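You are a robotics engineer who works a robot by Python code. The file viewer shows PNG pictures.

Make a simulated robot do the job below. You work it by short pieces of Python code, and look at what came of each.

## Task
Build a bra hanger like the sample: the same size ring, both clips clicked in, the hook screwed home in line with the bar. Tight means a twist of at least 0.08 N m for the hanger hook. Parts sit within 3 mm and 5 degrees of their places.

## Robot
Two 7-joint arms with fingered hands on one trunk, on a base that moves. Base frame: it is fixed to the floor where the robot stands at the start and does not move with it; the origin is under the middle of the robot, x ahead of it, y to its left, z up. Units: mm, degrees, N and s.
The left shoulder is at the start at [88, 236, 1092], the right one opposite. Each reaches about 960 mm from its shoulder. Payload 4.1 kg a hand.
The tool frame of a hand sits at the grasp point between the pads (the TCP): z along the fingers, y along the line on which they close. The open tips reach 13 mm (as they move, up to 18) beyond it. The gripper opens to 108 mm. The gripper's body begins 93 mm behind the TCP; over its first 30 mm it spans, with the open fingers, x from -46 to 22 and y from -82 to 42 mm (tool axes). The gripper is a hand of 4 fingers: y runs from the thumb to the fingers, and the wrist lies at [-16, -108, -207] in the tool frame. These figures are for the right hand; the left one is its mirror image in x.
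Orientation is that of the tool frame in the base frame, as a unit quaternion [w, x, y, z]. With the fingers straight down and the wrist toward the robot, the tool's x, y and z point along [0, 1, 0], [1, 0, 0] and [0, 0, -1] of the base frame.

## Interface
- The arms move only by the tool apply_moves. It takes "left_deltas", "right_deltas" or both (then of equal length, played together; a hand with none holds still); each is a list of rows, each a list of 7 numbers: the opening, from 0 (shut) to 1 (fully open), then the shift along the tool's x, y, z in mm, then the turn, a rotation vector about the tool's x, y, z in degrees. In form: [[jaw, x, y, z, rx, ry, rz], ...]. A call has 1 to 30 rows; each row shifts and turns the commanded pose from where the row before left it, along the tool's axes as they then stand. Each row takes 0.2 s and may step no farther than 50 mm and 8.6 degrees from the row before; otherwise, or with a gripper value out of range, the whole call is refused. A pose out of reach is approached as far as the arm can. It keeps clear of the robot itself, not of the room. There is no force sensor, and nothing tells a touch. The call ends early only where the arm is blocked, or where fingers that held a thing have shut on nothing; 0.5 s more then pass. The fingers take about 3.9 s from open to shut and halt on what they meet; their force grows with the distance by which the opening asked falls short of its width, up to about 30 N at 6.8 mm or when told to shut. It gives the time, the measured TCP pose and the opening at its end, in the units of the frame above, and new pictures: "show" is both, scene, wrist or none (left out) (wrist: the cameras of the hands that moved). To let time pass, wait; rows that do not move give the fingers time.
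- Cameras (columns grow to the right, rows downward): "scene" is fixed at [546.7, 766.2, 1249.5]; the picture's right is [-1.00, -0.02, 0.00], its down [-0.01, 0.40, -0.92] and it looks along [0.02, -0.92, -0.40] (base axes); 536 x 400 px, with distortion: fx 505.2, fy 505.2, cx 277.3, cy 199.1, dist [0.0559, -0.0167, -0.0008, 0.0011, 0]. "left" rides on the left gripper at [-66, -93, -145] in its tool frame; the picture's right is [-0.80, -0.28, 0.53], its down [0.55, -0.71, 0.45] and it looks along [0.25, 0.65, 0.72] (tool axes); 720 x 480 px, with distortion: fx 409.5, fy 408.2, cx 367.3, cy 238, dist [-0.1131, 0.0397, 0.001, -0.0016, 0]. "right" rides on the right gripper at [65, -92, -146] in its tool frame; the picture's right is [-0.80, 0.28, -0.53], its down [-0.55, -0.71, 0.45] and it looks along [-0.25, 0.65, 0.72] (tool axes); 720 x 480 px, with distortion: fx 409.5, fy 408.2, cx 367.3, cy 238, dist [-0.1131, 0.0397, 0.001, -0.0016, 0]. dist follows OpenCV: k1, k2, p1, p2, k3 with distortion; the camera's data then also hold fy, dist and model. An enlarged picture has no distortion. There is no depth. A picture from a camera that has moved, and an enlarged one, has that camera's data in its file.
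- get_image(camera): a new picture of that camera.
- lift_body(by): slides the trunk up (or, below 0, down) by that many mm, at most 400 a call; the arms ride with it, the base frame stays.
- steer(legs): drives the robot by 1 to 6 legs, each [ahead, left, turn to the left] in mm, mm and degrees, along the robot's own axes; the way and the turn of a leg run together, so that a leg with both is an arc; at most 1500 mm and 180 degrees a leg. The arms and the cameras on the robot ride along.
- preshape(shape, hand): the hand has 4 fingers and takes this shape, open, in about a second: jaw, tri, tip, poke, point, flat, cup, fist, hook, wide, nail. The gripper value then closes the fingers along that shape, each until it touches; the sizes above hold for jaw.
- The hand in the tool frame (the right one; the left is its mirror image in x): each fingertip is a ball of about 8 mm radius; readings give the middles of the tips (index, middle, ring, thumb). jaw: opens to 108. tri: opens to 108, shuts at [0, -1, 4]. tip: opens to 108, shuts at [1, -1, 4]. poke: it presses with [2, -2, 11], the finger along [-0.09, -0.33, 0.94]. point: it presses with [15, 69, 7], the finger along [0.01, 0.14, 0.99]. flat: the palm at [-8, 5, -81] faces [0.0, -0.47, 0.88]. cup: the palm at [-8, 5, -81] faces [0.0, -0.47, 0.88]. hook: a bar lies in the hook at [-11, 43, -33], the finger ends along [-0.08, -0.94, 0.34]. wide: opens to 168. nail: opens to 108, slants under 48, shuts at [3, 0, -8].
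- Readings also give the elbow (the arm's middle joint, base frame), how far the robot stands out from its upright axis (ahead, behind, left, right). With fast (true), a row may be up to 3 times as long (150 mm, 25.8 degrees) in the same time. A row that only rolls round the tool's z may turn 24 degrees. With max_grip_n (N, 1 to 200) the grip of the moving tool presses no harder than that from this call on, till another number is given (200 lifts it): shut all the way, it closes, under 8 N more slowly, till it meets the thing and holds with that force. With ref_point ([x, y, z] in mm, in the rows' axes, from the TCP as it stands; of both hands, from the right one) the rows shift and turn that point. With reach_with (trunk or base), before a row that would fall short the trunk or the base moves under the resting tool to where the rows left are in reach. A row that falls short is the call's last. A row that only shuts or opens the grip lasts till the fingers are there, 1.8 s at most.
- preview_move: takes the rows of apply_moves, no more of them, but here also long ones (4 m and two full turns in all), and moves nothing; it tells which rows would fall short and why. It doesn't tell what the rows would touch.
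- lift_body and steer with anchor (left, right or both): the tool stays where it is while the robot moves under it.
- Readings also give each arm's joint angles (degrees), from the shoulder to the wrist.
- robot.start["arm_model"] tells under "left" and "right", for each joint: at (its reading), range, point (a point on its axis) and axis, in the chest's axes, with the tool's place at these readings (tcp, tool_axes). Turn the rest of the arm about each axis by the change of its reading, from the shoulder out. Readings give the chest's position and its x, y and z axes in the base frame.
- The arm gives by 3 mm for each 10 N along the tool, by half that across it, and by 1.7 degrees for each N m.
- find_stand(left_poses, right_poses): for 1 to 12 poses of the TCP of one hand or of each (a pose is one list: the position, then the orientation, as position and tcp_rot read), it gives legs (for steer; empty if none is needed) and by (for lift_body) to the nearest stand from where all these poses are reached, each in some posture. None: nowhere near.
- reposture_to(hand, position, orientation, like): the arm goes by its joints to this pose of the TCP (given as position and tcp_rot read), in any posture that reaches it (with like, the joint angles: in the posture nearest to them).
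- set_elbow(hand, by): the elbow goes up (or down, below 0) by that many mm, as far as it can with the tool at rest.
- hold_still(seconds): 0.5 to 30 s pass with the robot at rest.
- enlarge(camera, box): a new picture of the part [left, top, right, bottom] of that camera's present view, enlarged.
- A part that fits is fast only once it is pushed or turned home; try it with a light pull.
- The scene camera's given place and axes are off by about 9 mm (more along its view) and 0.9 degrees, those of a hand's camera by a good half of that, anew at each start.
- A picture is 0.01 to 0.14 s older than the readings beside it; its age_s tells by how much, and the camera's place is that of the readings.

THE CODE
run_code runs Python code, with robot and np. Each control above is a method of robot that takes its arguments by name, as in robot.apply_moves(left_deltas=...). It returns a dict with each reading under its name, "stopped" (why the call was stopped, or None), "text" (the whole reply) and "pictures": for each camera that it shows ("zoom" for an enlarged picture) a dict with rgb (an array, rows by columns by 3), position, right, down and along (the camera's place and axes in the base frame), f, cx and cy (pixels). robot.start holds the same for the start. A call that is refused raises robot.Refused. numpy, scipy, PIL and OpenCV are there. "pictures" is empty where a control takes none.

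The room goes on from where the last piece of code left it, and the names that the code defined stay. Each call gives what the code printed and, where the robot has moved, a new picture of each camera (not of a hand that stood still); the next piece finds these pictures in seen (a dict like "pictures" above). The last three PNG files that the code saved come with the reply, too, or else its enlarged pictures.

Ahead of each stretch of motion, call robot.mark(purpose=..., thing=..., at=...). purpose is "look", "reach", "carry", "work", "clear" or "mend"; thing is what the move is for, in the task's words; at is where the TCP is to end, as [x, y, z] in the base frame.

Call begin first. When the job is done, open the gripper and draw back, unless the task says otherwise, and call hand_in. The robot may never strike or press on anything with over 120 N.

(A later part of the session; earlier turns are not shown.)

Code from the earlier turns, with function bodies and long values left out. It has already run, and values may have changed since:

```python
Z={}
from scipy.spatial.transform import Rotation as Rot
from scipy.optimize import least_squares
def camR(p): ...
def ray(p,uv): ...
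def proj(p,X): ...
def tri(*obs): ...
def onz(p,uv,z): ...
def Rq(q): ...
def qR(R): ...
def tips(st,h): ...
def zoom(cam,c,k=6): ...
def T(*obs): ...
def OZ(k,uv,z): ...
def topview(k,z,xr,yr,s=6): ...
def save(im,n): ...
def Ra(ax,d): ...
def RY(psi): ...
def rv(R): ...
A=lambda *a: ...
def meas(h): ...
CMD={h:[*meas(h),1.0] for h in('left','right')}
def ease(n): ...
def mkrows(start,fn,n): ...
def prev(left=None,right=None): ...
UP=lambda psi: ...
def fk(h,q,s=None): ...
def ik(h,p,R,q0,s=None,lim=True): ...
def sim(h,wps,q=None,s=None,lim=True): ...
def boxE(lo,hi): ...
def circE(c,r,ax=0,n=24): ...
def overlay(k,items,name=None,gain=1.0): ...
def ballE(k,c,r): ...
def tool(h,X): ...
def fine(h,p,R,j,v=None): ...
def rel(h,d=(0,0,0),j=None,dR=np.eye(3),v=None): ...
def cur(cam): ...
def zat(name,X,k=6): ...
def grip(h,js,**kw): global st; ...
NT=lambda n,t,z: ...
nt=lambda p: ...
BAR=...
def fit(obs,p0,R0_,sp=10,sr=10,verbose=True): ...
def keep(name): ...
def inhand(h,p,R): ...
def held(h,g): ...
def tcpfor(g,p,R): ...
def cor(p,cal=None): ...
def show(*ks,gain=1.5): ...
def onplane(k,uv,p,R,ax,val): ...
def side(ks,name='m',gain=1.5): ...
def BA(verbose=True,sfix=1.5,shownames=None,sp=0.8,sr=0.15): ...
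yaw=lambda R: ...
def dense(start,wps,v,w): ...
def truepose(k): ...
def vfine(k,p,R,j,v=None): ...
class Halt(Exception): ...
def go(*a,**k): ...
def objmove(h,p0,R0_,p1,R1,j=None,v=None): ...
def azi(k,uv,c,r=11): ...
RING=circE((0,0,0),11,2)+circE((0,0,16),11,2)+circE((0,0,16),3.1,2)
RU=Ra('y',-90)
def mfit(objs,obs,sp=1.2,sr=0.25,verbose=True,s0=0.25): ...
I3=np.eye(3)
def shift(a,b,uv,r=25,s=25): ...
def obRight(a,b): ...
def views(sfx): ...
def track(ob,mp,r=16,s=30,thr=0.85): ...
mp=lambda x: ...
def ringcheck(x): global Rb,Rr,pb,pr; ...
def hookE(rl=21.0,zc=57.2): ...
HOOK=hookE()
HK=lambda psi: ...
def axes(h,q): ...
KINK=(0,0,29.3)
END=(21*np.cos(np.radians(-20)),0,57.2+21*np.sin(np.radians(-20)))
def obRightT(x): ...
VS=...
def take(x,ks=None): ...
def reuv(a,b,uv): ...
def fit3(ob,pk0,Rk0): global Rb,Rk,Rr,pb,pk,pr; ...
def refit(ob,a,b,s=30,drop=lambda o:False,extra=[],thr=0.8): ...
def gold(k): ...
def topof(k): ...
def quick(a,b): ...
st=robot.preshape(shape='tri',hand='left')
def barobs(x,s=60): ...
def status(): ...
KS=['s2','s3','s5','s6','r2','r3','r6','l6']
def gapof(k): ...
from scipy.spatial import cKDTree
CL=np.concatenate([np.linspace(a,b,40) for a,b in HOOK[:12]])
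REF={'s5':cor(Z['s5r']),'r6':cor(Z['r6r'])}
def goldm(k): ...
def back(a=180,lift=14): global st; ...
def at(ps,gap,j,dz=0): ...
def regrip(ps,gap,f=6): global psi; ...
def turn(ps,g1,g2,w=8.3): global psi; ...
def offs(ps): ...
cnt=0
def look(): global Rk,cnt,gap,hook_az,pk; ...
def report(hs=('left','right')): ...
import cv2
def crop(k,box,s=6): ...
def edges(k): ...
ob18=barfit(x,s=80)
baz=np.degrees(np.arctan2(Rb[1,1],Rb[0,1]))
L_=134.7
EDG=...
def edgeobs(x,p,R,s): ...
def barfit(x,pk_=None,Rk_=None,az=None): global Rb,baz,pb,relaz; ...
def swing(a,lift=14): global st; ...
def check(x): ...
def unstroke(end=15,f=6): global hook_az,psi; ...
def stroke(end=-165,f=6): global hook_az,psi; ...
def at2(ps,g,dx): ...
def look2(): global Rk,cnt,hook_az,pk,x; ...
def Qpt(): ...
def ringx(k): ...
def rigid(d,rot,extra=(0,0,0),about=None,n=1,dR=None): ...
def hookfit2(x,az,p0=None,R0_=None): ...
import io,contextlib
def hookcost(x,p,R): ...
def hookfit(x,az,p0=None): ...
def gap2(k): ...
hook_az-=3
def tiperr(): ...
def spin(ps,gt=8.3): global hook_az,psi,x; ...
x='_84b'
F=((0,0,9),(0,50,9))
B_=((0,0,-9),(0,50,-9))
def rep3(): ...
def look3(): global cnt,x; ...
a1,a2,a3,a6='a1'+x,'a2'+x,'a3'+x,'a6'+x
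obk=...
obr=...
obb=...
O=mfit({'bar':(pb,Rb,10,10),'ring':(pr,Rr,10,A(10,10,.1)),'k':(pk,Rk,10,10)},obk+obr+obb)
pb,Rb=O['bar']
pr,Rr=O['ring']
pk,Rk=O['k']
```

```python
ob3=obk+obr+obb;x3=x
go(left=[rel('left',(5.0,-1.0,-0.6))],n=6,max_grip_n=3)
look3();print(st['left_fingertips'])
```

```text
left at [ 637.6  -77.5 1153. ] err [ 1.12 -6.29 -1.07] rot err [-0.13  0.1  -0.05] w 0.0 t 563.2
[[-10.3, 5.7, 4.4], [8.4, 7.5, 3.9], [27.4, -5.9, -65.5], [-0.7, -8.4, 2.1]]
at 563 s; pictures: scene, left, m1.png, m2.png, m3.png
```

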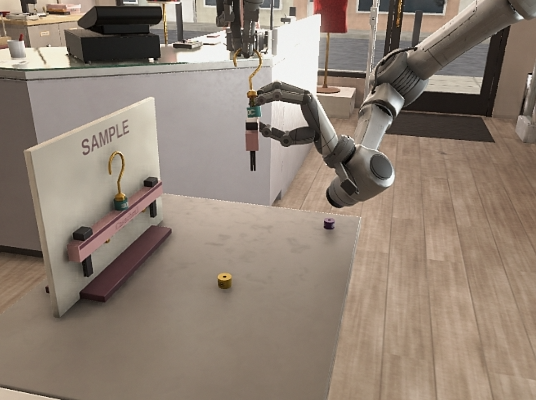

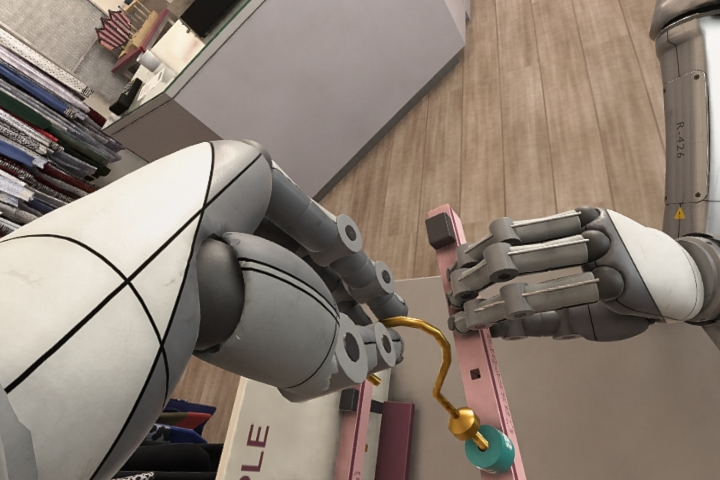

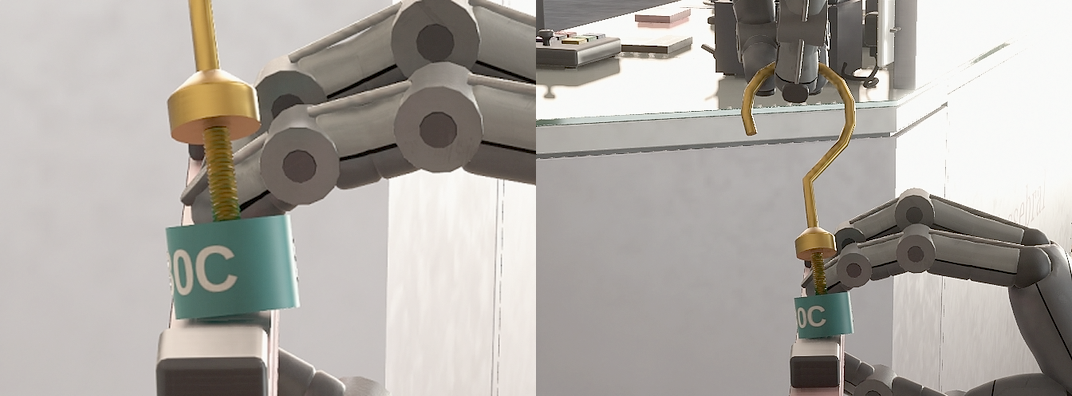

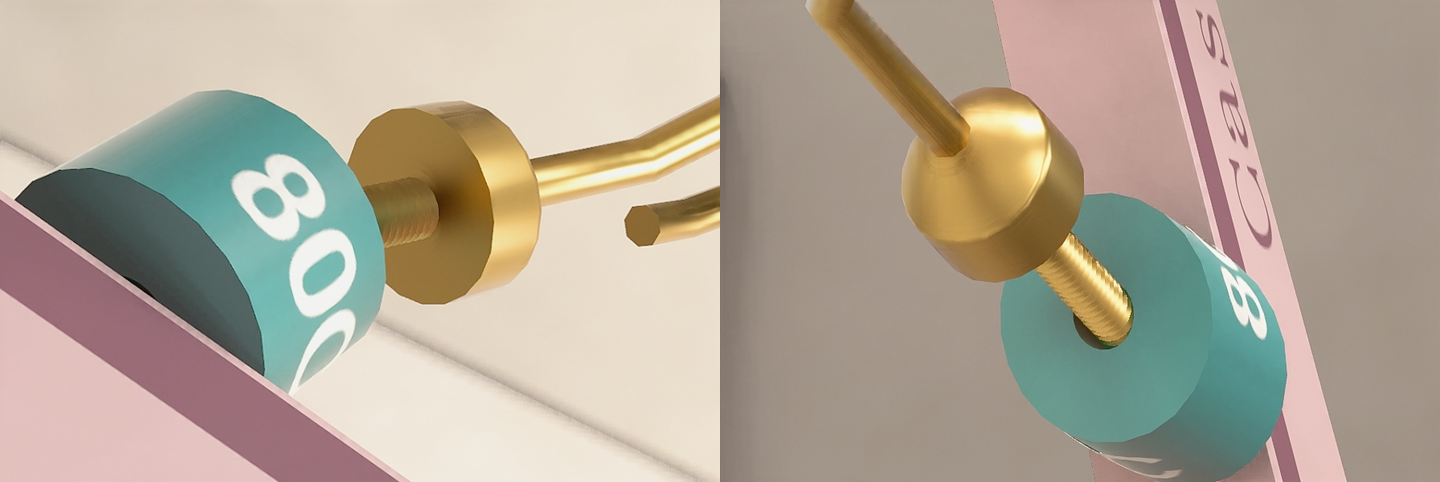

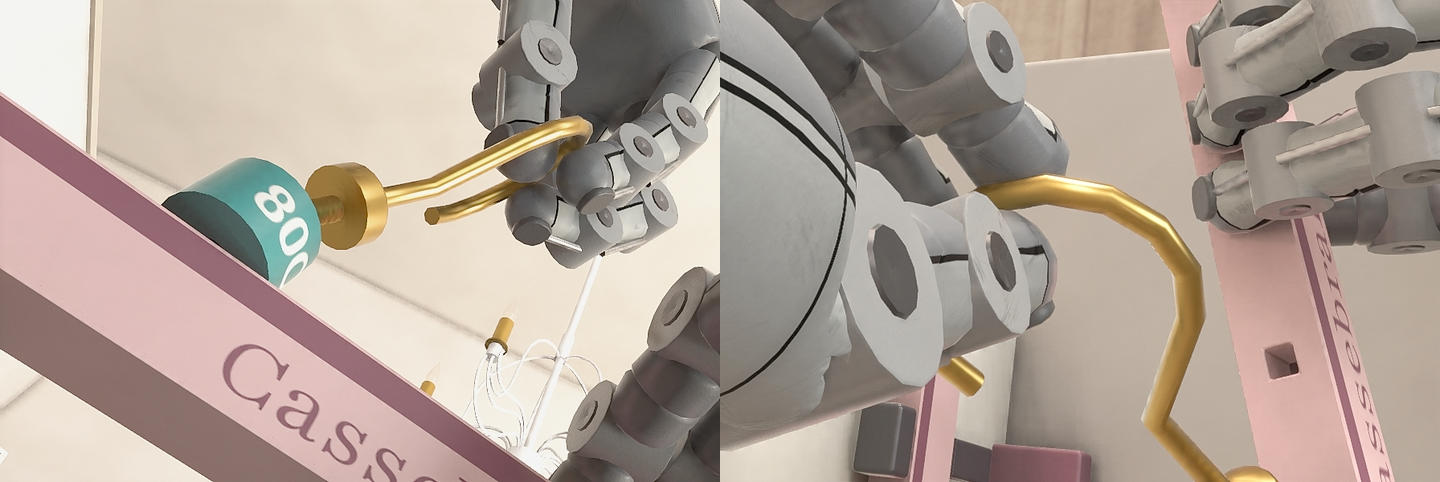

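```python
from scipy.spatial import ConvexHull
def fixedcam(k):
    q=dict(REF['s5' if Z[k]['cam']=='scene' else 'r6']);q.update({a:Z[k][a] for a in('f','cx','cy','rgb')})
    if 'fy' in Z[k]:q['fy']=Z[k]['fy']
    return q
print({a:(b if np.ndim(b)<2 else 0) for a,b in REF['r6'].items()},{a:(b if np.ndim(b)<2 else 0) for a,b in Z['r6r'].items()})
def hookfit3(x,p0,R0_,views=('s5','a6'),lims=(14,8,4,3)):
    Q={k:fixedcam(k+x) for k in views};x0=np.r_[p0+R0_@A(0,0,50),0,0,0]
    def mk(v):R=Rot.from_rotvec(np.radians(v[3:])).as_matrix()@R0_;return v[:3]-R@A(0,0,50),R
    px={k:np.argwhere(goldm(k+x))[::3,::-1].astype(float) for k in Q};CL2=np.r_[np.linspace((0,0,-25),(0,0,10),70),CL]
    for lim in lims:
        sel={};p,R=mk(x0)
        for k,q in Q.items():
            sc=((p+R@A(0,0,50)-q['position'])@q['along'])/q['f'];d,i=cKDTree(proj(q,p+CL2@R.T)).query(px[k]);sel[k]=(px[k][(d*sc<lim)&(i>70+(22 if lim>4 else 14))],sc)
        def r(v):
            p,R=mk(v);return np.concatenate([cKDTree(proj(q,p+CL@R.T)).query(sel[k][0])[0]*sel[k][1]/np.sqrt(len(sel[k][0])) for k,q in Q.items()])
        x0=least_squares(r,x0,jac=lambda v:np.array([(r(v+e)-r(v-e))/0.2 for e in np.eye(6)*0.1]).T,max_nfev=25).x
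    return mk(x0)+(np.sum(r(x0)**2),)
th_=np.linspace(0,2*np.pi,48,endpoint=False);RP=np.r_[[[11*np.cos(t),11*np.sin(t),z] for z in(0,16) for t in th_]]
def tealpts(k):
    im=cv2.GaussianBlur(Z[k]['rgb'],(3,3),0).astype(float);m=(((im[...,1]-im[...,0])/(im.sum(2)+1)>0.035)&(im[...,2]>im[...,0])).astype(np.uint8);m=cv2.morphologyEx(m,cv2.MORPH_OPEN,np.ones((5,5)))
    n,l,s,c=cv2.connectedComponentsWithStats(m);i=1+s[1:,4].argmax();P=np.argwhere(l==i)[:,::-1].astype(float);return P[ConvexHull(P).vertices]
def ringfit(x,p0,R0_,views=('s5','a6')):
    Q={k:fixedcam(k+x) for k in views};P={k:tealpts(k+x) for k in views}
    def mk(v):R=Rot.from_rotvec(np.radians([v[3],v[4],0])).as_matrix()@R0_;return v[:3]-8*R[:,2],R
    def r(v):
        p,R=mk(v);o=[]
        for k,q in Q.items():
            E=ConvexHull(proj(q,p+RP@R.T)).equations;o.append((P[k]@E[:,:2].T+E[:,2]).max(1)*((p-q['position'])@q['along'])/q['f'])
        return np.concatenate(o+[v[3:]*0.01])
    v=np.r_[p0+8*R0_[:,2],0,0]
    for fs in(3,0.3):v=least_squares(r,v,jac=lambda v:np.array([(r(v+e)-r(v-e))/0.2 for e in np.eye(5)*0.1]).T,loss='cauchy',f_scale=fs,max_nfev=40).x
    return mk(v)+(np.median(np.abs(r(v))),)
def fitall(d=(0,0,0),R_=None,p_=None):
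    global pk,Rk,pr,Rr,hook_az
    pk,Rk,c1=hookfit3(x,pk+A(*d) if p_ is None else p_,Rk if R_ is None else R_);pr,Rr,c2=ringfit(x,pk-33*Rk[:,2],Rr);hook_az=yaw(Rk);print('cost',c1,c2);rep3()
x=x3;fitall();x='_%d'%cnt;fitall((5,0,0))
overlay('a6'+x,[(HOOK,pk,Rk),(RING,pr,Rr),(BAR,pb,Rb)],name='m1',gain=1.3);overlay('s5'+x,[(HOOK,pk,Rk),(RING,pr,Rr)],name='m2',gain=1.3)
```

```text
{'position': array([478.15, -42.57, 945.14]), 'right': array([-0.53, -0.81,  0.26]), 'down': array([ 0.45, -0.53, -0.72]), 'along': array([ 0.72, -0.27,  0.64]), 'f': 1037.4, 'cx': 418.6, 'cy': 407.1, 'age_s': 0.044, 'rgb': 0, 'cam': 'right'} {'position': array([475.2, -46.2, 948.2]), 'right': array([-0.53, -0.81,  0.25]), 'down': array([ 0.45, -0.52, -0.73]), 'along': array([ 0.72, -0.27,  0.64]), 'f': 1037.4, 'cx': 418.6, 'cy': 407.1, 'age_s': 0.044, 'rgb': 0, 'cam': 'right'}
cost 3.14735860935724 0.07382587826969399
bar frame (rear,left,up): ring base [-7.73 45.67  1.67] ring top [-6.55 42.97 17.4 ] ring lean [ 4.22 -9.7 ] 
 tip [-7.08 45.06 10.04] hook top [  3.15  -1.6  101.3 ] hook lean [  5.69 -25.96] az 13.630085643556916 engaged 7.622479319774208 bar up [ 1.82 -0.15]
cost 3.0583788096839104 0.10904842251360469
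bar frame (rear,left,up): ring base [-3.48 45.94  1.9 ] ring top [-1.48 43.12 17.53] ring lean [  7.13 -10.09] 
 tip [-2.4  45.51 10.65] hook top [  8.42  -3.38 100.67] hook lean [  6.02 -27.2 ] az 13.422410588023396 engaged 7.2435521512069885 bar up [ 1.82 -0.15]
at 563 s; pictures: m1.png, m2.png
```

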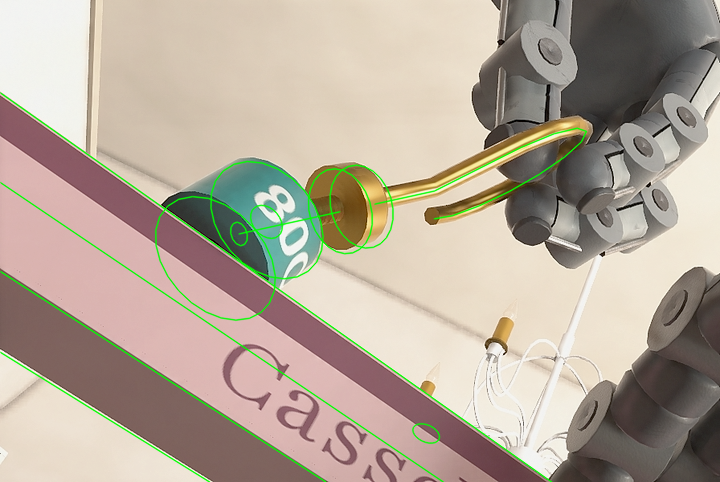

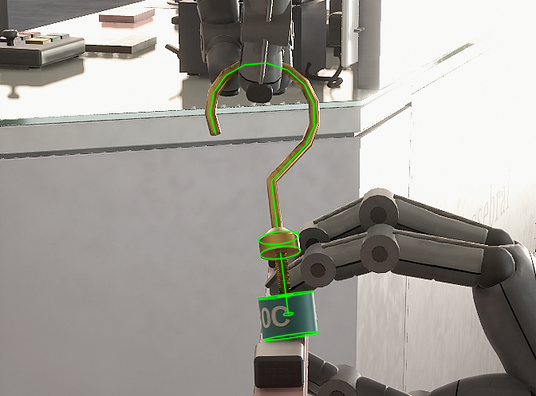

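```python
def bmove(rear,left,up,v=1.6,**kw):
    d=-Rb[:,2]*rear+Rb[:,1]*left;d[2]=up
    go(left=[rel('left',d)],n=max(2,int(np.ceil(np.linalg.norm(d)/v))),**kw);return d
def look4(d,dR=None):
    global cnt,x
    cnt+=1;x='_%d'%cnt;take(x,KS+['a1','a6'])
    top=pk+76*Rk[:,2]+d;tip=pk-25*Rk[:,2];best=None
    for f in(0,0.5,1):
        t=tip+f*d;u=top-t;u[2]=np.sqrt(101**2-u[0]**2-u[1]**2);u/=101;ax=np.cross(Rk[:,2],u);R_=Rot.from_rotvec(ax).as_matrix()@Rk
        if dR is not None:R_=R_@dR
        o=hookfit3(x,top-76*u,R_,lims=(10,6,4))
        if best is None or o[2]<best[2]:best=o
    fitall(p_=best[0],R_=best[1]);print(st['left_fingertips'],((tips(st,'left')-pk)@Rk)[[0,1,3]].round(1).tolist())
    side(['a1'+x,'s5'+x],'m1');overlay('a6'+x,[(HOOK,pk,Rk)],name='m2',gain=1.3);side(['l6'+x],'m3')
d=bmove(0,12,2.0,max_grip_n=2);look4(d)
```

```text
left at [ 635.2  -66.  1153.3] err [-0.41 -6.76 -2.77] rot err [-0.11 -0.02 -0.17] w 0.0 t 565.3
cost 3.112666781445957 0.16002070467806104
bar frame (rear,left,up): ring base [-0.92 54.22  1.55] ring top [ 1.05 53.6  17.42] ring lean [ 7.06 -2.21] 
 tip [-0.39 55.16 10.8 ] hook top [  7.34   8.78 102.44] hook lean [  4.3 -25.8] az 11.343117429766446 engaged 6.797650590617558 bar up [ 1.82 -0.15]
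[[-9.7, 5.6, 5.2], [8.4, 7.5, 3.9], [26.8, -6.8, -64.0], [-0.3, -9.0, 3.7]] [[-7.6, -9.7, 75.2], [10.6, -8.6, 77.1], [0.1, 4.9, 69.6]]
at 565 s; pictures: scene, left, m1.png, m2.png, m3.png
```

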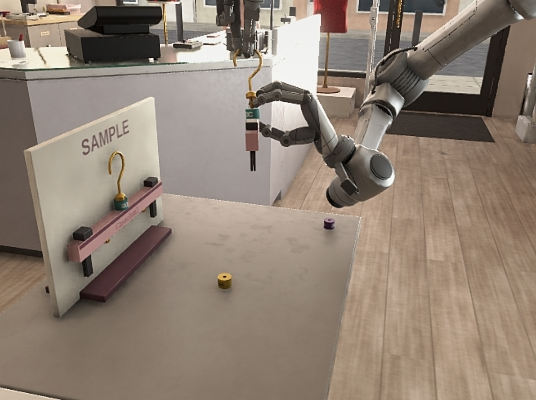

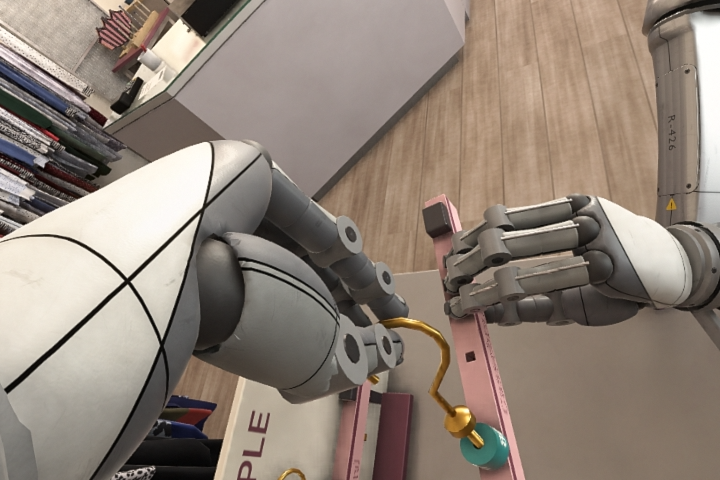

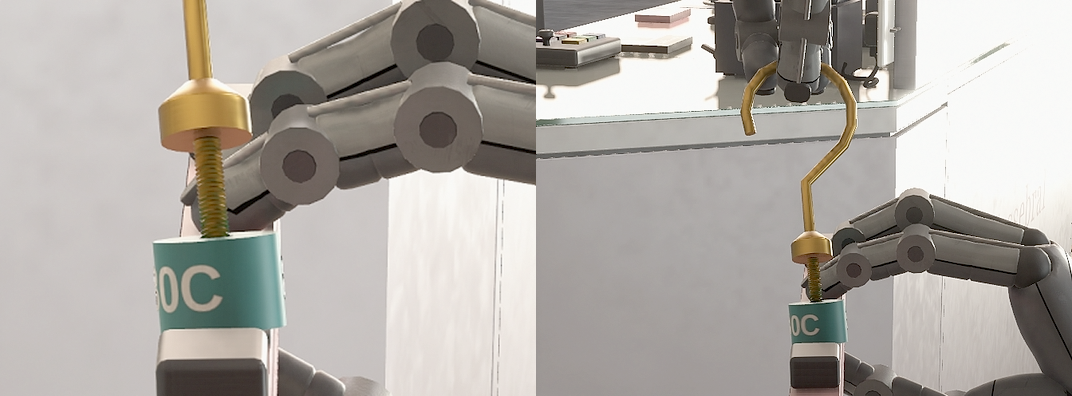

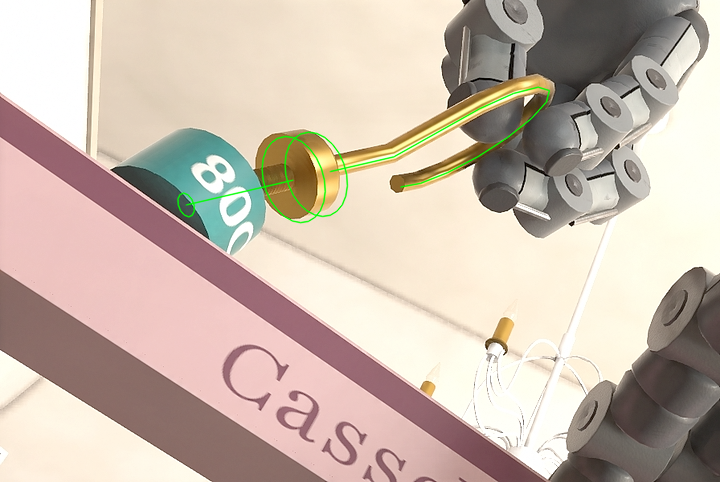

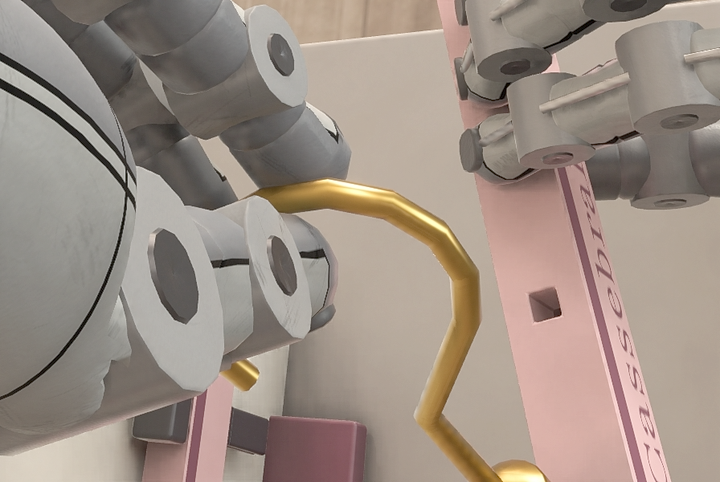

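```python
def rigid(d,rot,extra=(0,0,0),about=None,n=1,dR=None):
    Q=about;p,R,j=CMD['left'];off=A(-1.0,-5.0,-1.5);out=[]
    for i in range(1,n+1):
        f=i/n;D=Ra('z',rot*f)
        if dR is not None:D=Rot.from_rotvec(Rot.from_matrix(dR).as_rotvec()*f).as_matrix()@D
        out.append([Q+D@(p+off-Q)-off+f*(A(*d)+A(*extra)),D@R,j])
    return out
def upright(ang,rear,left,up,v=2.2,**kw):
    global pk,Rk,Rr
    ax=np.cross(Rk[:,2],Rb[:,0]);a=min(np.radians(ang),np.arcsin(np.linalg.norm(ax)));dR=Rot.from_rotvec(ax/np.linalg.norm(ax)*a).as_matrix()
    d=-Rb[:,2]*rear+Rb[:,1]*left;d[2]=up;tip=pk-25*Rk[:,2]
    W=rigid(d,0,about=tip,n=3,dR=dR)
    with contextlib.redirect_stdout(io.StringIO()):o=prev(left=W)
    assert 'every row is in reach' in o['text']
    go(left=W,v=v,w=3,**kw);Rk=dR@Rk;pk=tip+d+25*Rk[:,2];Rr=I3;look4(np.zeros(3))
upright(9,0.3,-4,-2.5,max_grip_n=3)
```

```text
left at [ 635.2  -54.3 1158.4] err [ 2.31 -5.54 -1.37] rot err [-0.03  0.26 -0.05] w 0.0 t 567.2
cost 3.217794037049126 0.15070875709971612
bar frame (rear,left,up): ring base [-3.   55.46 -0.09] ring top [-3.12 55.96 15.9 ] ring lean [-0.44  1.77] 
 tip [-3.02 56.68 11.2 ] hook top [  6.22  19.16 106.68] hook lean [  5.14 -20.87] az 12.243008559003757 engaged 4.67502869829384 bar up [ 1.82 -0.15]
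[[-10.5, 6.0, 3.8], [8.4, 7.5, 3.9], [27.5, -6.9, -66.6], [-1.4, -7.9, 3.0]] [[-6.5, -8.1, 77.3], [12.4, -7.2, 78.2], [1.2, 5.1, 70.8]]
at 567 s; pictures: scene, left, m1.png, m2.png, m3.png
```

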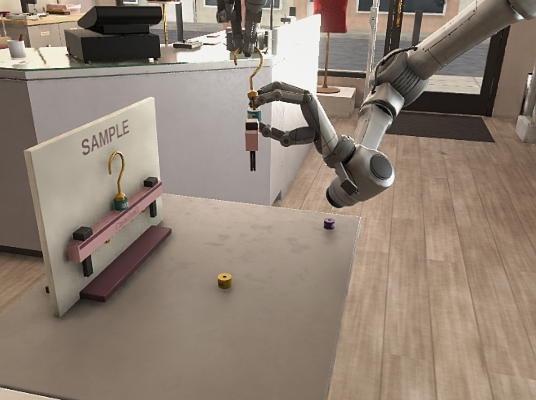

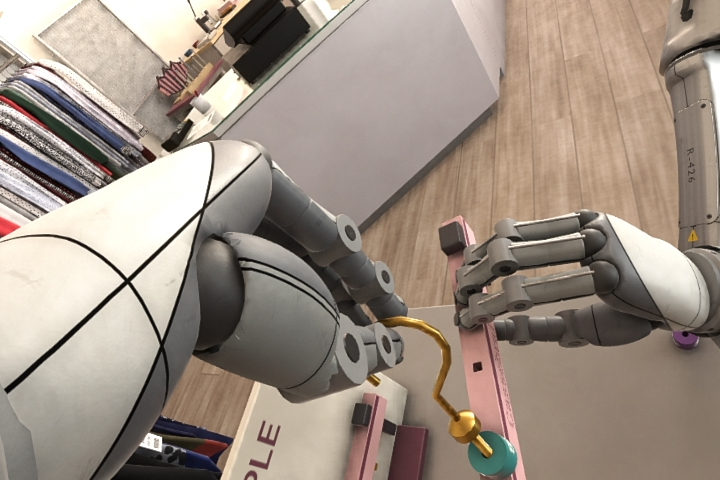

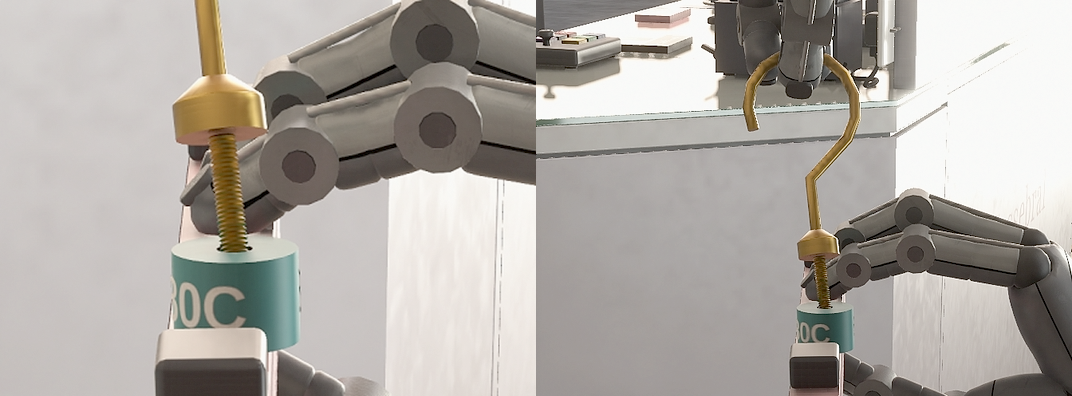

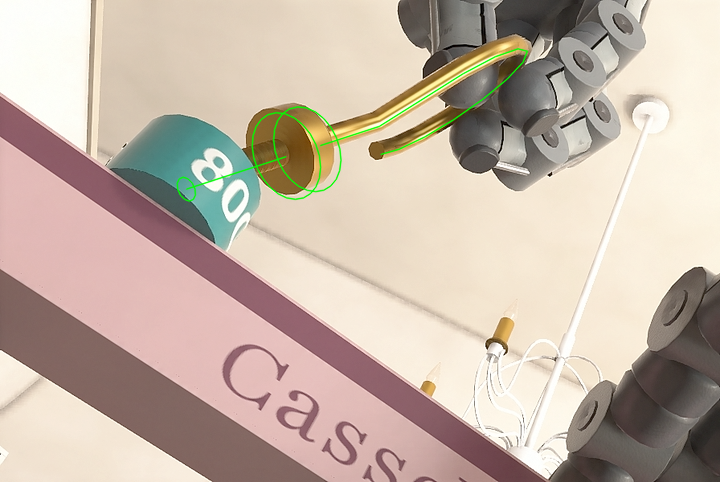

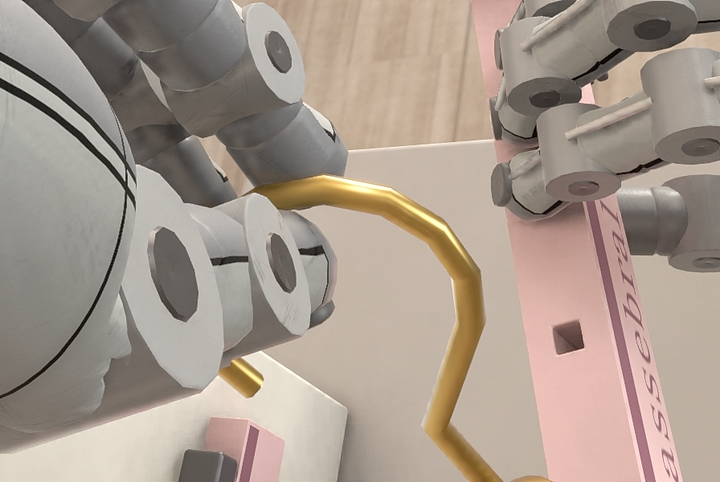

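```python
upright(9,1.5,-3,-5)
```

```text
left at [ 629.9  -42.4 1157.4] err [-0.14 -5.26 -2.19] rot err [ 0.14 -0.03  0.05] w 0.0 t 569.9
cost 3.2255636875775533 0.17474458283214575
bar frame (rear,left,up): ring base [-3.67 57.75 -1.83] ring top [-3.85 58.79 14.13] ring lean [-0.66  3.72] 
 tip [-3.57 59.18  6.75] hook top [  3.72  31.55 105.71] hook lean [  4.06 -15.37] az 13.705481385182575 engaged 7.3482605425020555 bar up [ 1.82 -0.15]
[[-10.5, 6.0, 3.8], [8.4, 7.5, 3.9], [27.5, -6.9, -66.6], [-1.5, -6.5, 3.9]] [[-8.6, -7.8, 77.2], [10.4, -7.4, 78.4], [-0.4, 3.2, 70.2]]
at 570 s; pictures: scene, left, m1.png, m2.png, m3.png
```

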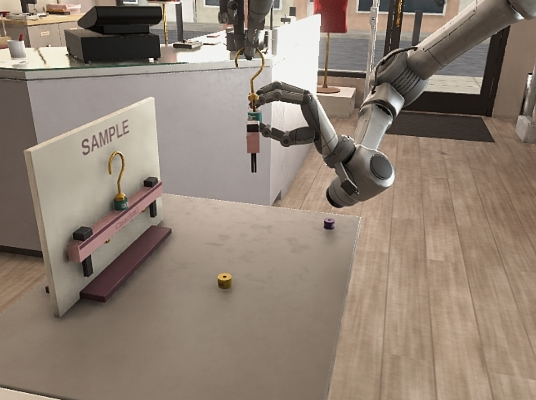

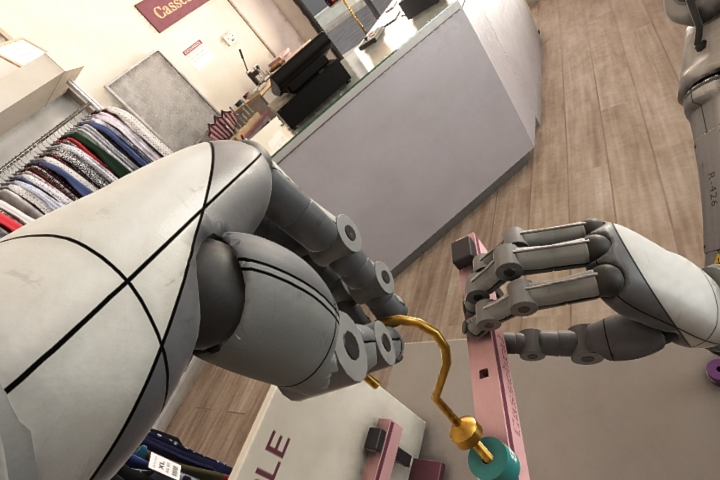

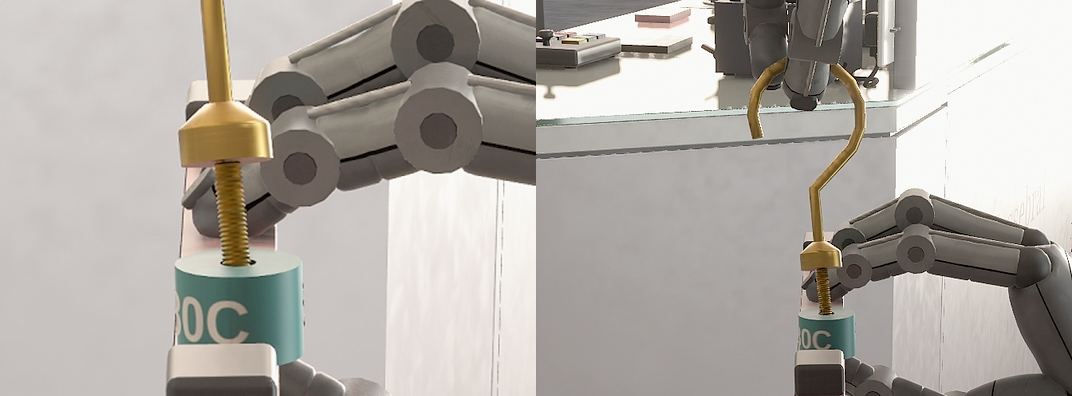

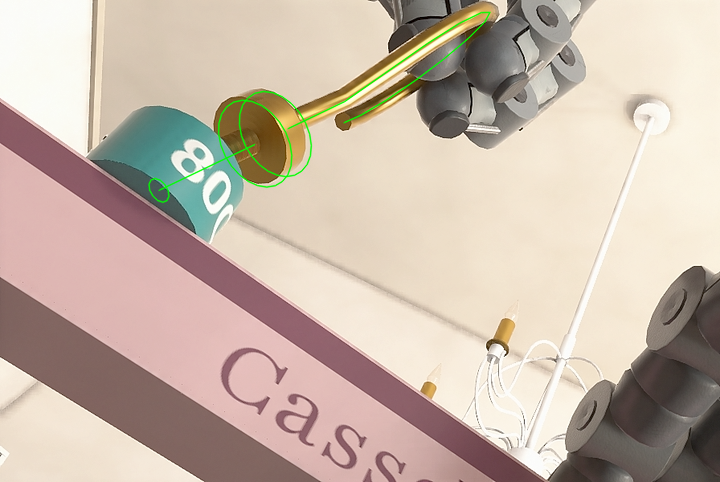

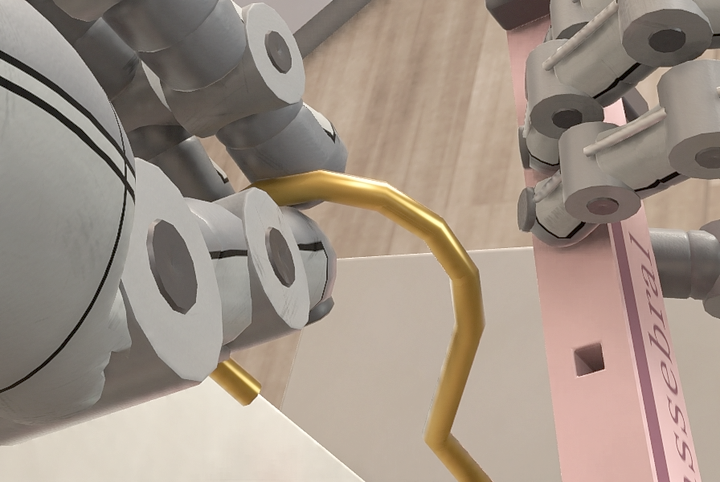

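```python
EDG['s3']=[((-3,L_,9),(-23,L_,9)),((-26,L_,-8),(-26,L_,8))]
def barfit3(x):
    global pb,Rb,baz
    for v in('r2','r3'):
        for a in('position','right','down','along'):Z[v+x][a]=Z['r6r'][a]
    c=track([o for o in ob18 if o[1][:2]=='r3'],{'r3_18':'r3'+x},r=16,s=220,thr=0.75);p,R=pb,Rb
    for s in(32,14,7):
        o=edgeobs(x,p,R,s)+c;p,R=mfit({'bar':(PB0,RB0,A(.7,.25,.6),A(2,.6,2))},o,verbose=False,sp=.3,sr=.1)['bar']
    pb,Rb=p,R;baz=np.degrees(np.arctan2(R[1,1],R[0,1]));print('bar',pb,'az %.1f'%baz,Rb[:2,0]*57.3)
PB0=A(623.3,-74.2,1051.6);RB0=Ra('y',1.6)@Ra('z',4.5)@RU
for xx in('_80','_81','_83','_85',x):barfit3(xx)
_l4=look4
def fitall(d=(0,0,0),R_=None,p_=None):
    global pk,Rk,pr,Rr,hook_az
    barfit3(x);pk,Rk,c1=hookfit3(x,pk+A(*d) if p_ is None else p_,Rk if R_ is None else R_);t=pk-22*Rk[:,2];t[2]=pb[2];pr,Rr,c2=ringfit(x,t,I3);hook_az=yaw(Rk);print('cost',c1,c2);rep3()
VS['a6']=('right',(270,145),2.5);VS['s5']=('scene',(252,80),3.8);VS['a1']=('scene',(254,108),9)
upright(10,2.0,-5,-2)
```

```text
bar [ 622.96  -74.18 1052.  ] az 94.4 [ 1.71 -0.22]
bar [ 623.    -74.17 1051.92] az 94.4 [ 1.55 -0.04]
bar [ 623.01  -74.17 1052.08] az 94.4 [ 1.82 -0.07]
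bar [ 623.21  -74.16 1052.48] az 93.8 [ 2.05 -0.77]
bar [ 622.94  -74.17 1051.86] az 94.5 [1.97 0.15]
   left at [ 628.1  -29.9 1159.6] err [ 1.03 -4.64 -1.51] rot err [ 0.06 -0.06  0.11] w 0.0 t 571.8
bar [ 623.02  -74.17 1052.05] az 94.3 [ 1.72 -0.36]
cost 2.6813662976673 0.09409894295702051
bar frame (rear,left,up): ring base [-2.57 60.4  -0.94] ring top [-1.66 60.74 15.03] ring lean [3.24 1.23] 
 tip [-2.31 61.65  7.86] hook top [  4.48  44.3  109.16] hook lean [ 3.78 -9.66] az 12.856061529698517 engaged 7.177319185388576 bar up [ 1.72 -0.36]
[[-10.5, 6.0, 3.8], [8.4, 7.5, 3.9], [27.5, -6.9, -66.6], [-1.1, -8.6, 3.3]] [[-8.8, -8.2, 76.7], [10.1, -7.4, 78.2], [-0.4, 4.4, 68.2]]
at 572 s; pictures: scene, left, m1.png, m2.png, m3.png
```

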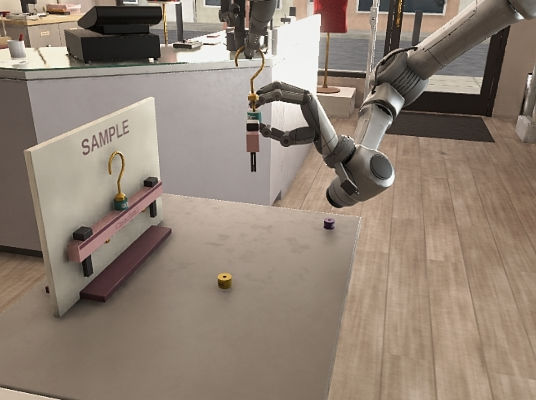

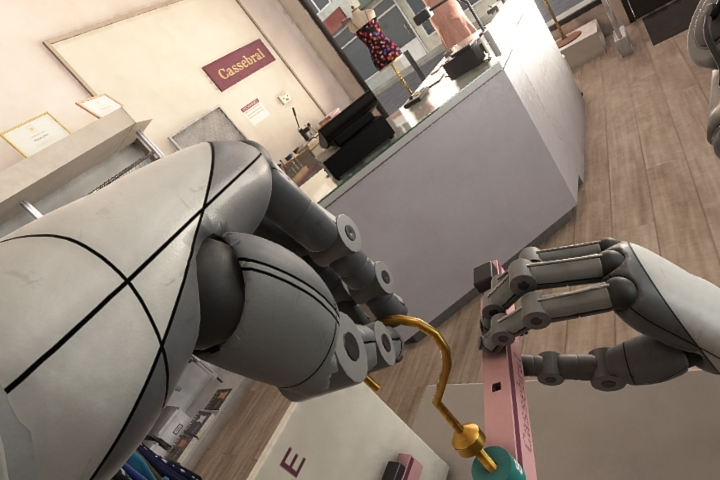

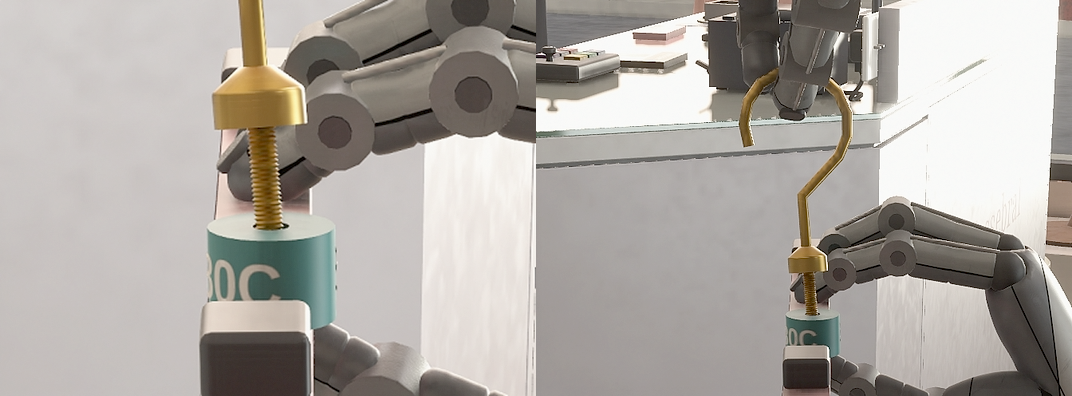

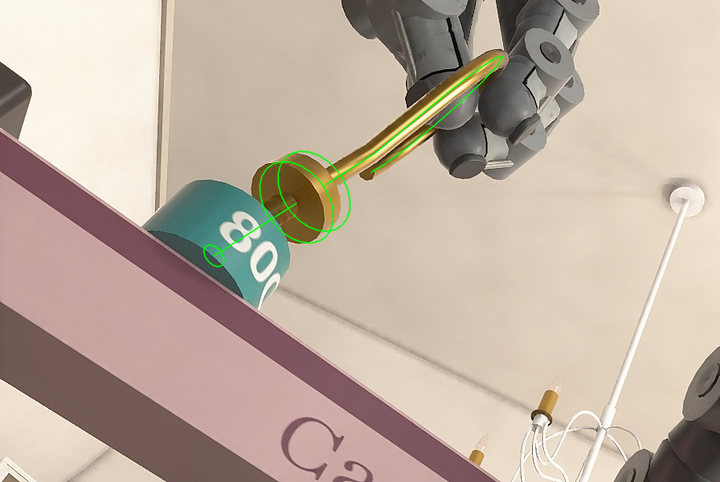

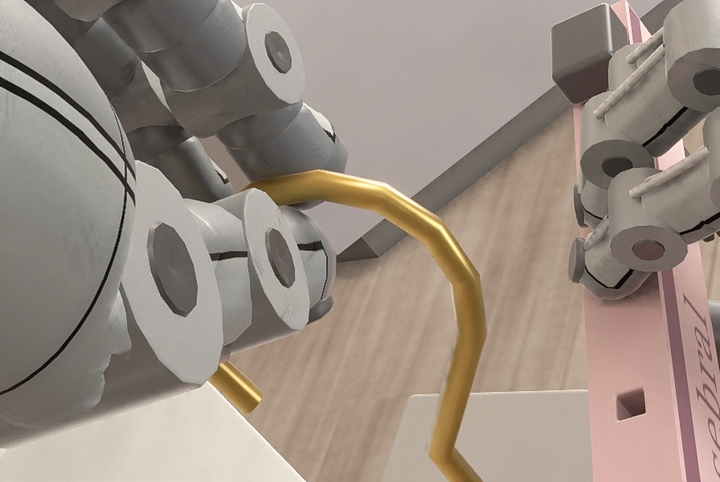

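```python
def tilt(ang,rear,left,up,roll=0,v=2.2,**kw):
    global pk,Rk,Rr
    dR=Rot.from_rotvec(np.radians(ang)*Rb[:,2]+np.radians(roll)*Rb[:,1]).as_matrix()
    d=-Rb[:,2]*rear+Rb[:,1]*left;d[2]=up;tip=pk-25*Rk[:,2];top0=pk+76*Rk[:,2]
    W=rigid(d,0,about=tip,n=3,dR=dR)
    with contextlib.redirect_stdout(io.StringIO()):o=prev(left=W)
    assert 'every row is in reach' in o['text']
    go(left=W,v=v,w=3,**kw);look4(tip+d+dR@(top0-tip)-top0)
print(Rot.from_rotvec(np.radians(14)*Rb[:,2]+np.radians(-3)*Rb[:,1]).as_matrix()@Rk[:,2],Rk[:,2])
tilt(14,3.0,-15,-4.5,roll=-3)
```

```text
[0.04 0.07 1.  ] [ 0.11 -0.17  0.98]
   left at [ 624.4  -21.  1156.7] err [ 0.28 -5.13 -1.62] rot err [-0.07  0.22  0.07] w 0.0 t 574.2
bar [ 623.19  -74.16 1051.99] az 94.1 [ 1.67 -0.23]
cost 2.3897511308699557 0.11534438364134166
bar frame (rear,left,up): ring base [-4.28 62.2  -1.4 ] ring top [-3.07 61.79 14.55] ring lean [ 4.35 -1.48] 
 tip [-3.69 63.17  3.91] hook top [  1.67  52.6  106.23] hook lean [ 2.98 -5.88] az 11.243517714809208 engaged 10.681575570731308 bar up [ 1.67 -0.23]
[[-10.5, 6.0, 3.8], [10.3, 8.2, 3.9], [27.5, -6.9, -66.6], [-0.2, -7.8, 2.9]] [[-9.0, -7.4, 78.0], [11.8, -6.1, 80.1], [0.1, 3.6, 68.4]]
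at 574 s; pictures: scene, left, m1.png, m2.png, m3.png
```

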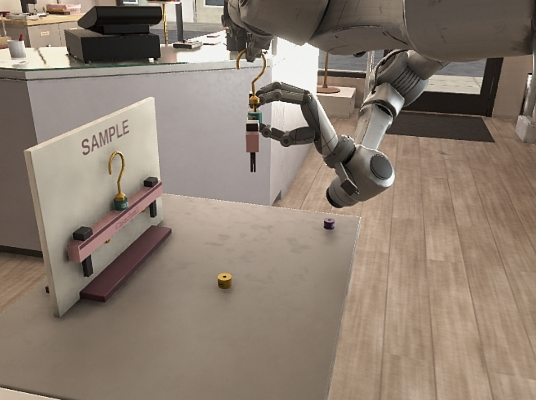

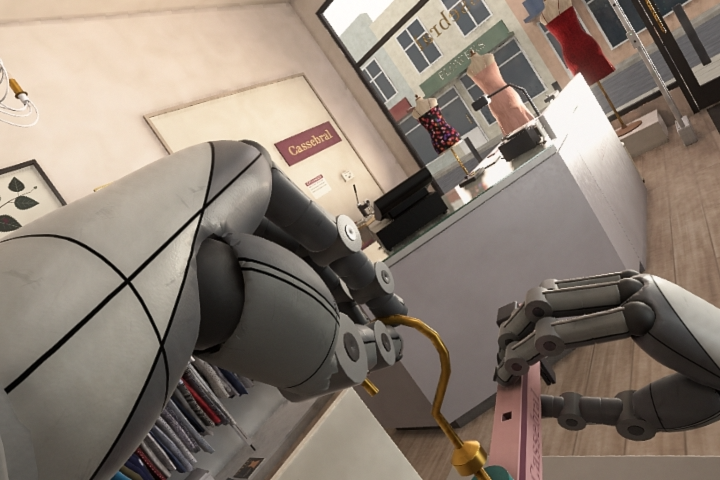

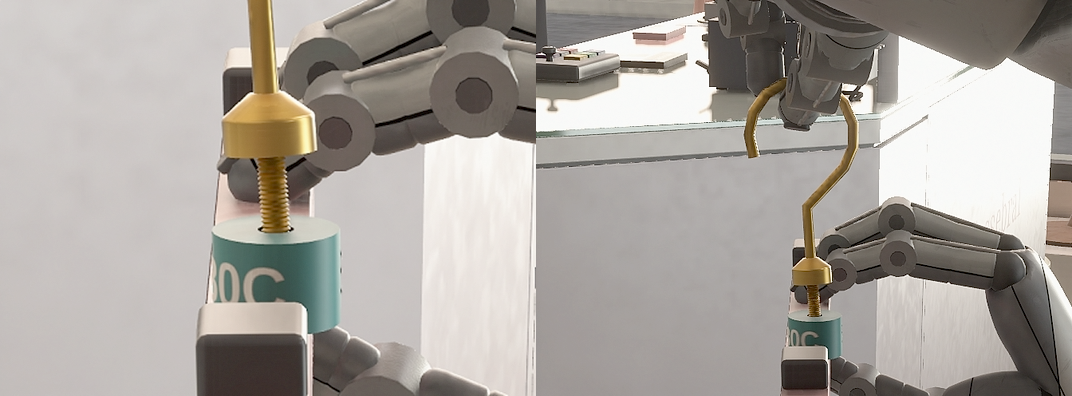

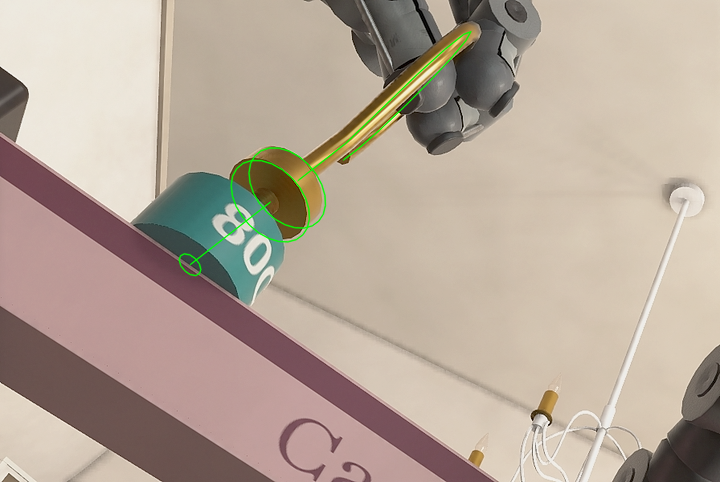

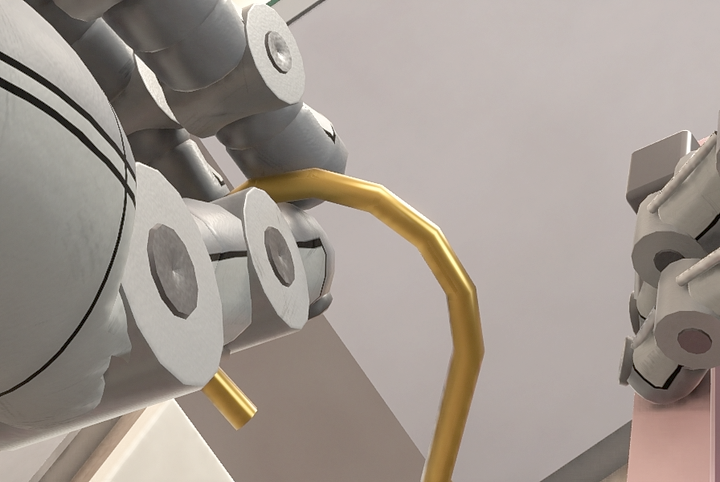

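```python
d=bmove(4.5,-22,-1.0,v=2.5);look4(d)
```

```text
left at [ 630.1  -43.4 1156.8] err [-0.09 -5.91 -0.52] rot err [-0.07  0.22  0.07] w 0.0 t 576.5
bar [ 623.19  -74.16 1051.76] az 94.3 [1.68 0.24]
cost 2.8324917574768573 0.09441435447619424
bar frame (rear,left,up): ring base [-2.35 53.65 -0.72] ring top [-1.53 53.89 15.25] ring lean [2.96 0.86] 
 tip [-2.26 54.33  6.86] hook top [  4.78  30.57 106.83] hook lean [  3.91 -13.22] az 12.042783462722111 engaged 8.410369999429449 bar up [1.68 0.24]
[[-10.5, 6.0, 3.8], [10.3, 8.2, 3.9], [27.5, -6.9, -66.6], [-0.2, -7.8, 2.9]] [[-8.4, -8.8, 79.6], [12.4, -7.6, 81.5], [0.9, 0.7, 68.7]]
at 577 s; pictures: scene, left, m1.png, m2.png, m3.png
```

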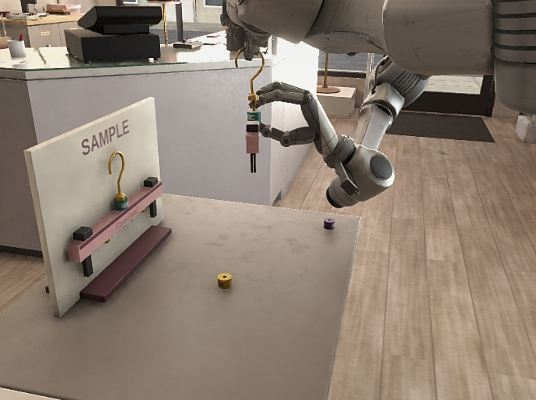

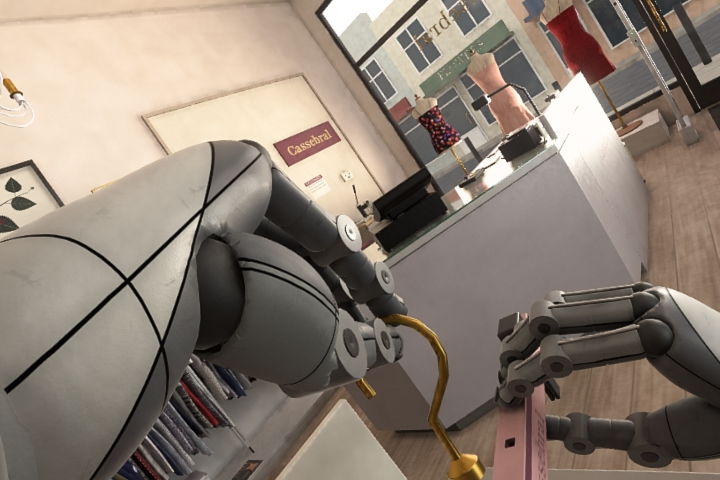

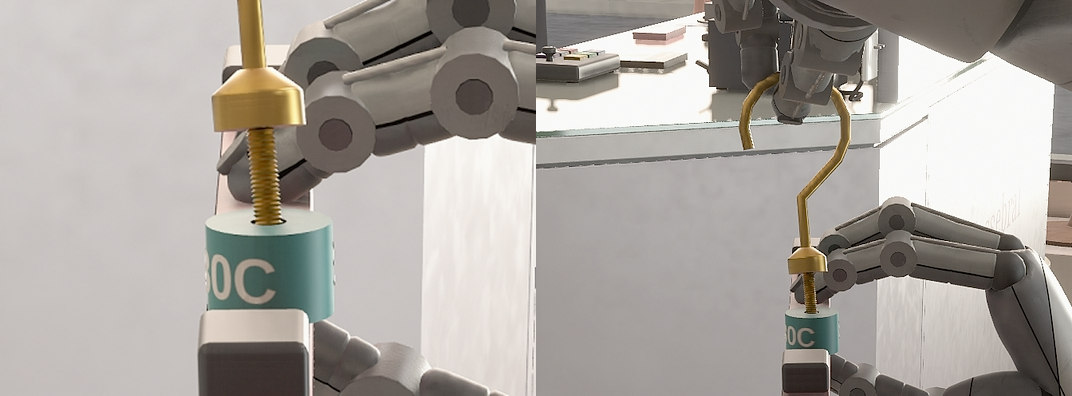

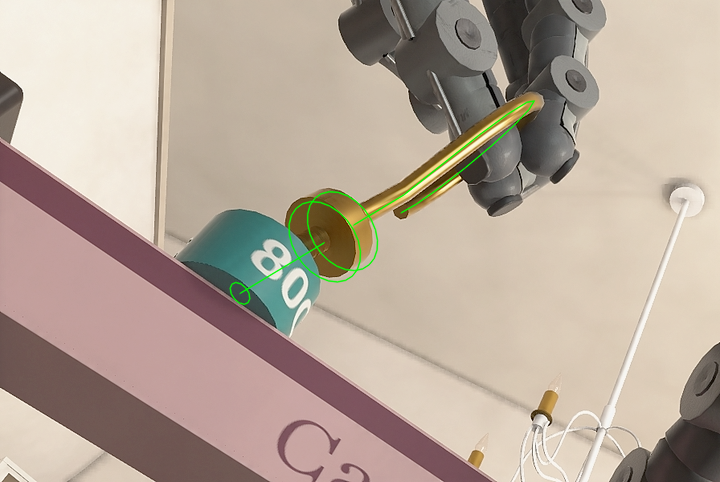

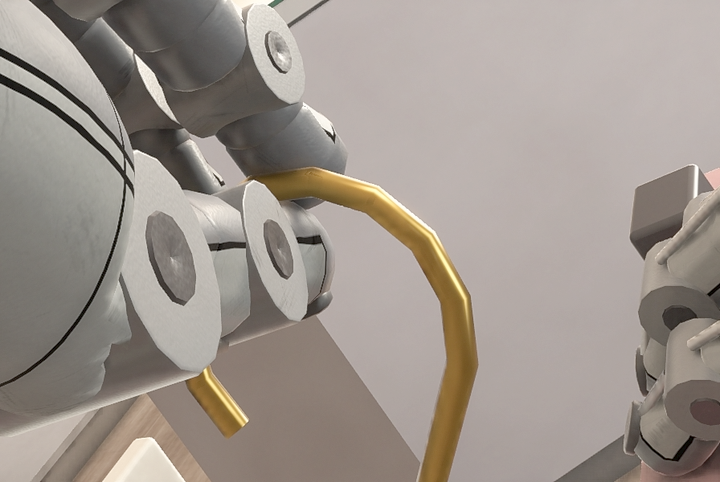

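```python
VS['a6']=('right',(310,165),2.5)
d=bmove(2.0,-27,-0.3,v=2.7);look4(d)
```

```text
left at [ 636.1  -69.8 1155.2] err [ 1.9  -5.54 -1.82] rot err [-0.07  0.22  0.07] w 0.0 t 579.2
bar [ 623.22  -74.16 1051.88] az 94.1 [1.72 0.02]
cost 2.2968881369794456 0.1174717131789308
bar frame (rear,left,up): ring base [-0.61 33.42 -0.67] ring top [-0.47 33.49 15.33] ring lean [0.51 0.26] 
 tip [-0.93 35.32  9.18] hook top [  7.71   3.74 106.84] hook lean [  4.81 -17.57] az 11.088750517369583 engaged 6.1492691120686835 bar up [1.72 0.02]
[[-10.5, 6.0, 3.8], [10.3, 8.2, 3.9], [27.5, -6.9, -66.6], [-0.2, -7.8, 2.9]] [[-7.1, -9.0, 78.6], [13.7, -7.2, 80.6], [2.1, -0.2, 67.0]]
at 579 s; pictures: scene, left, m1.png, m2.png, m3.png
```

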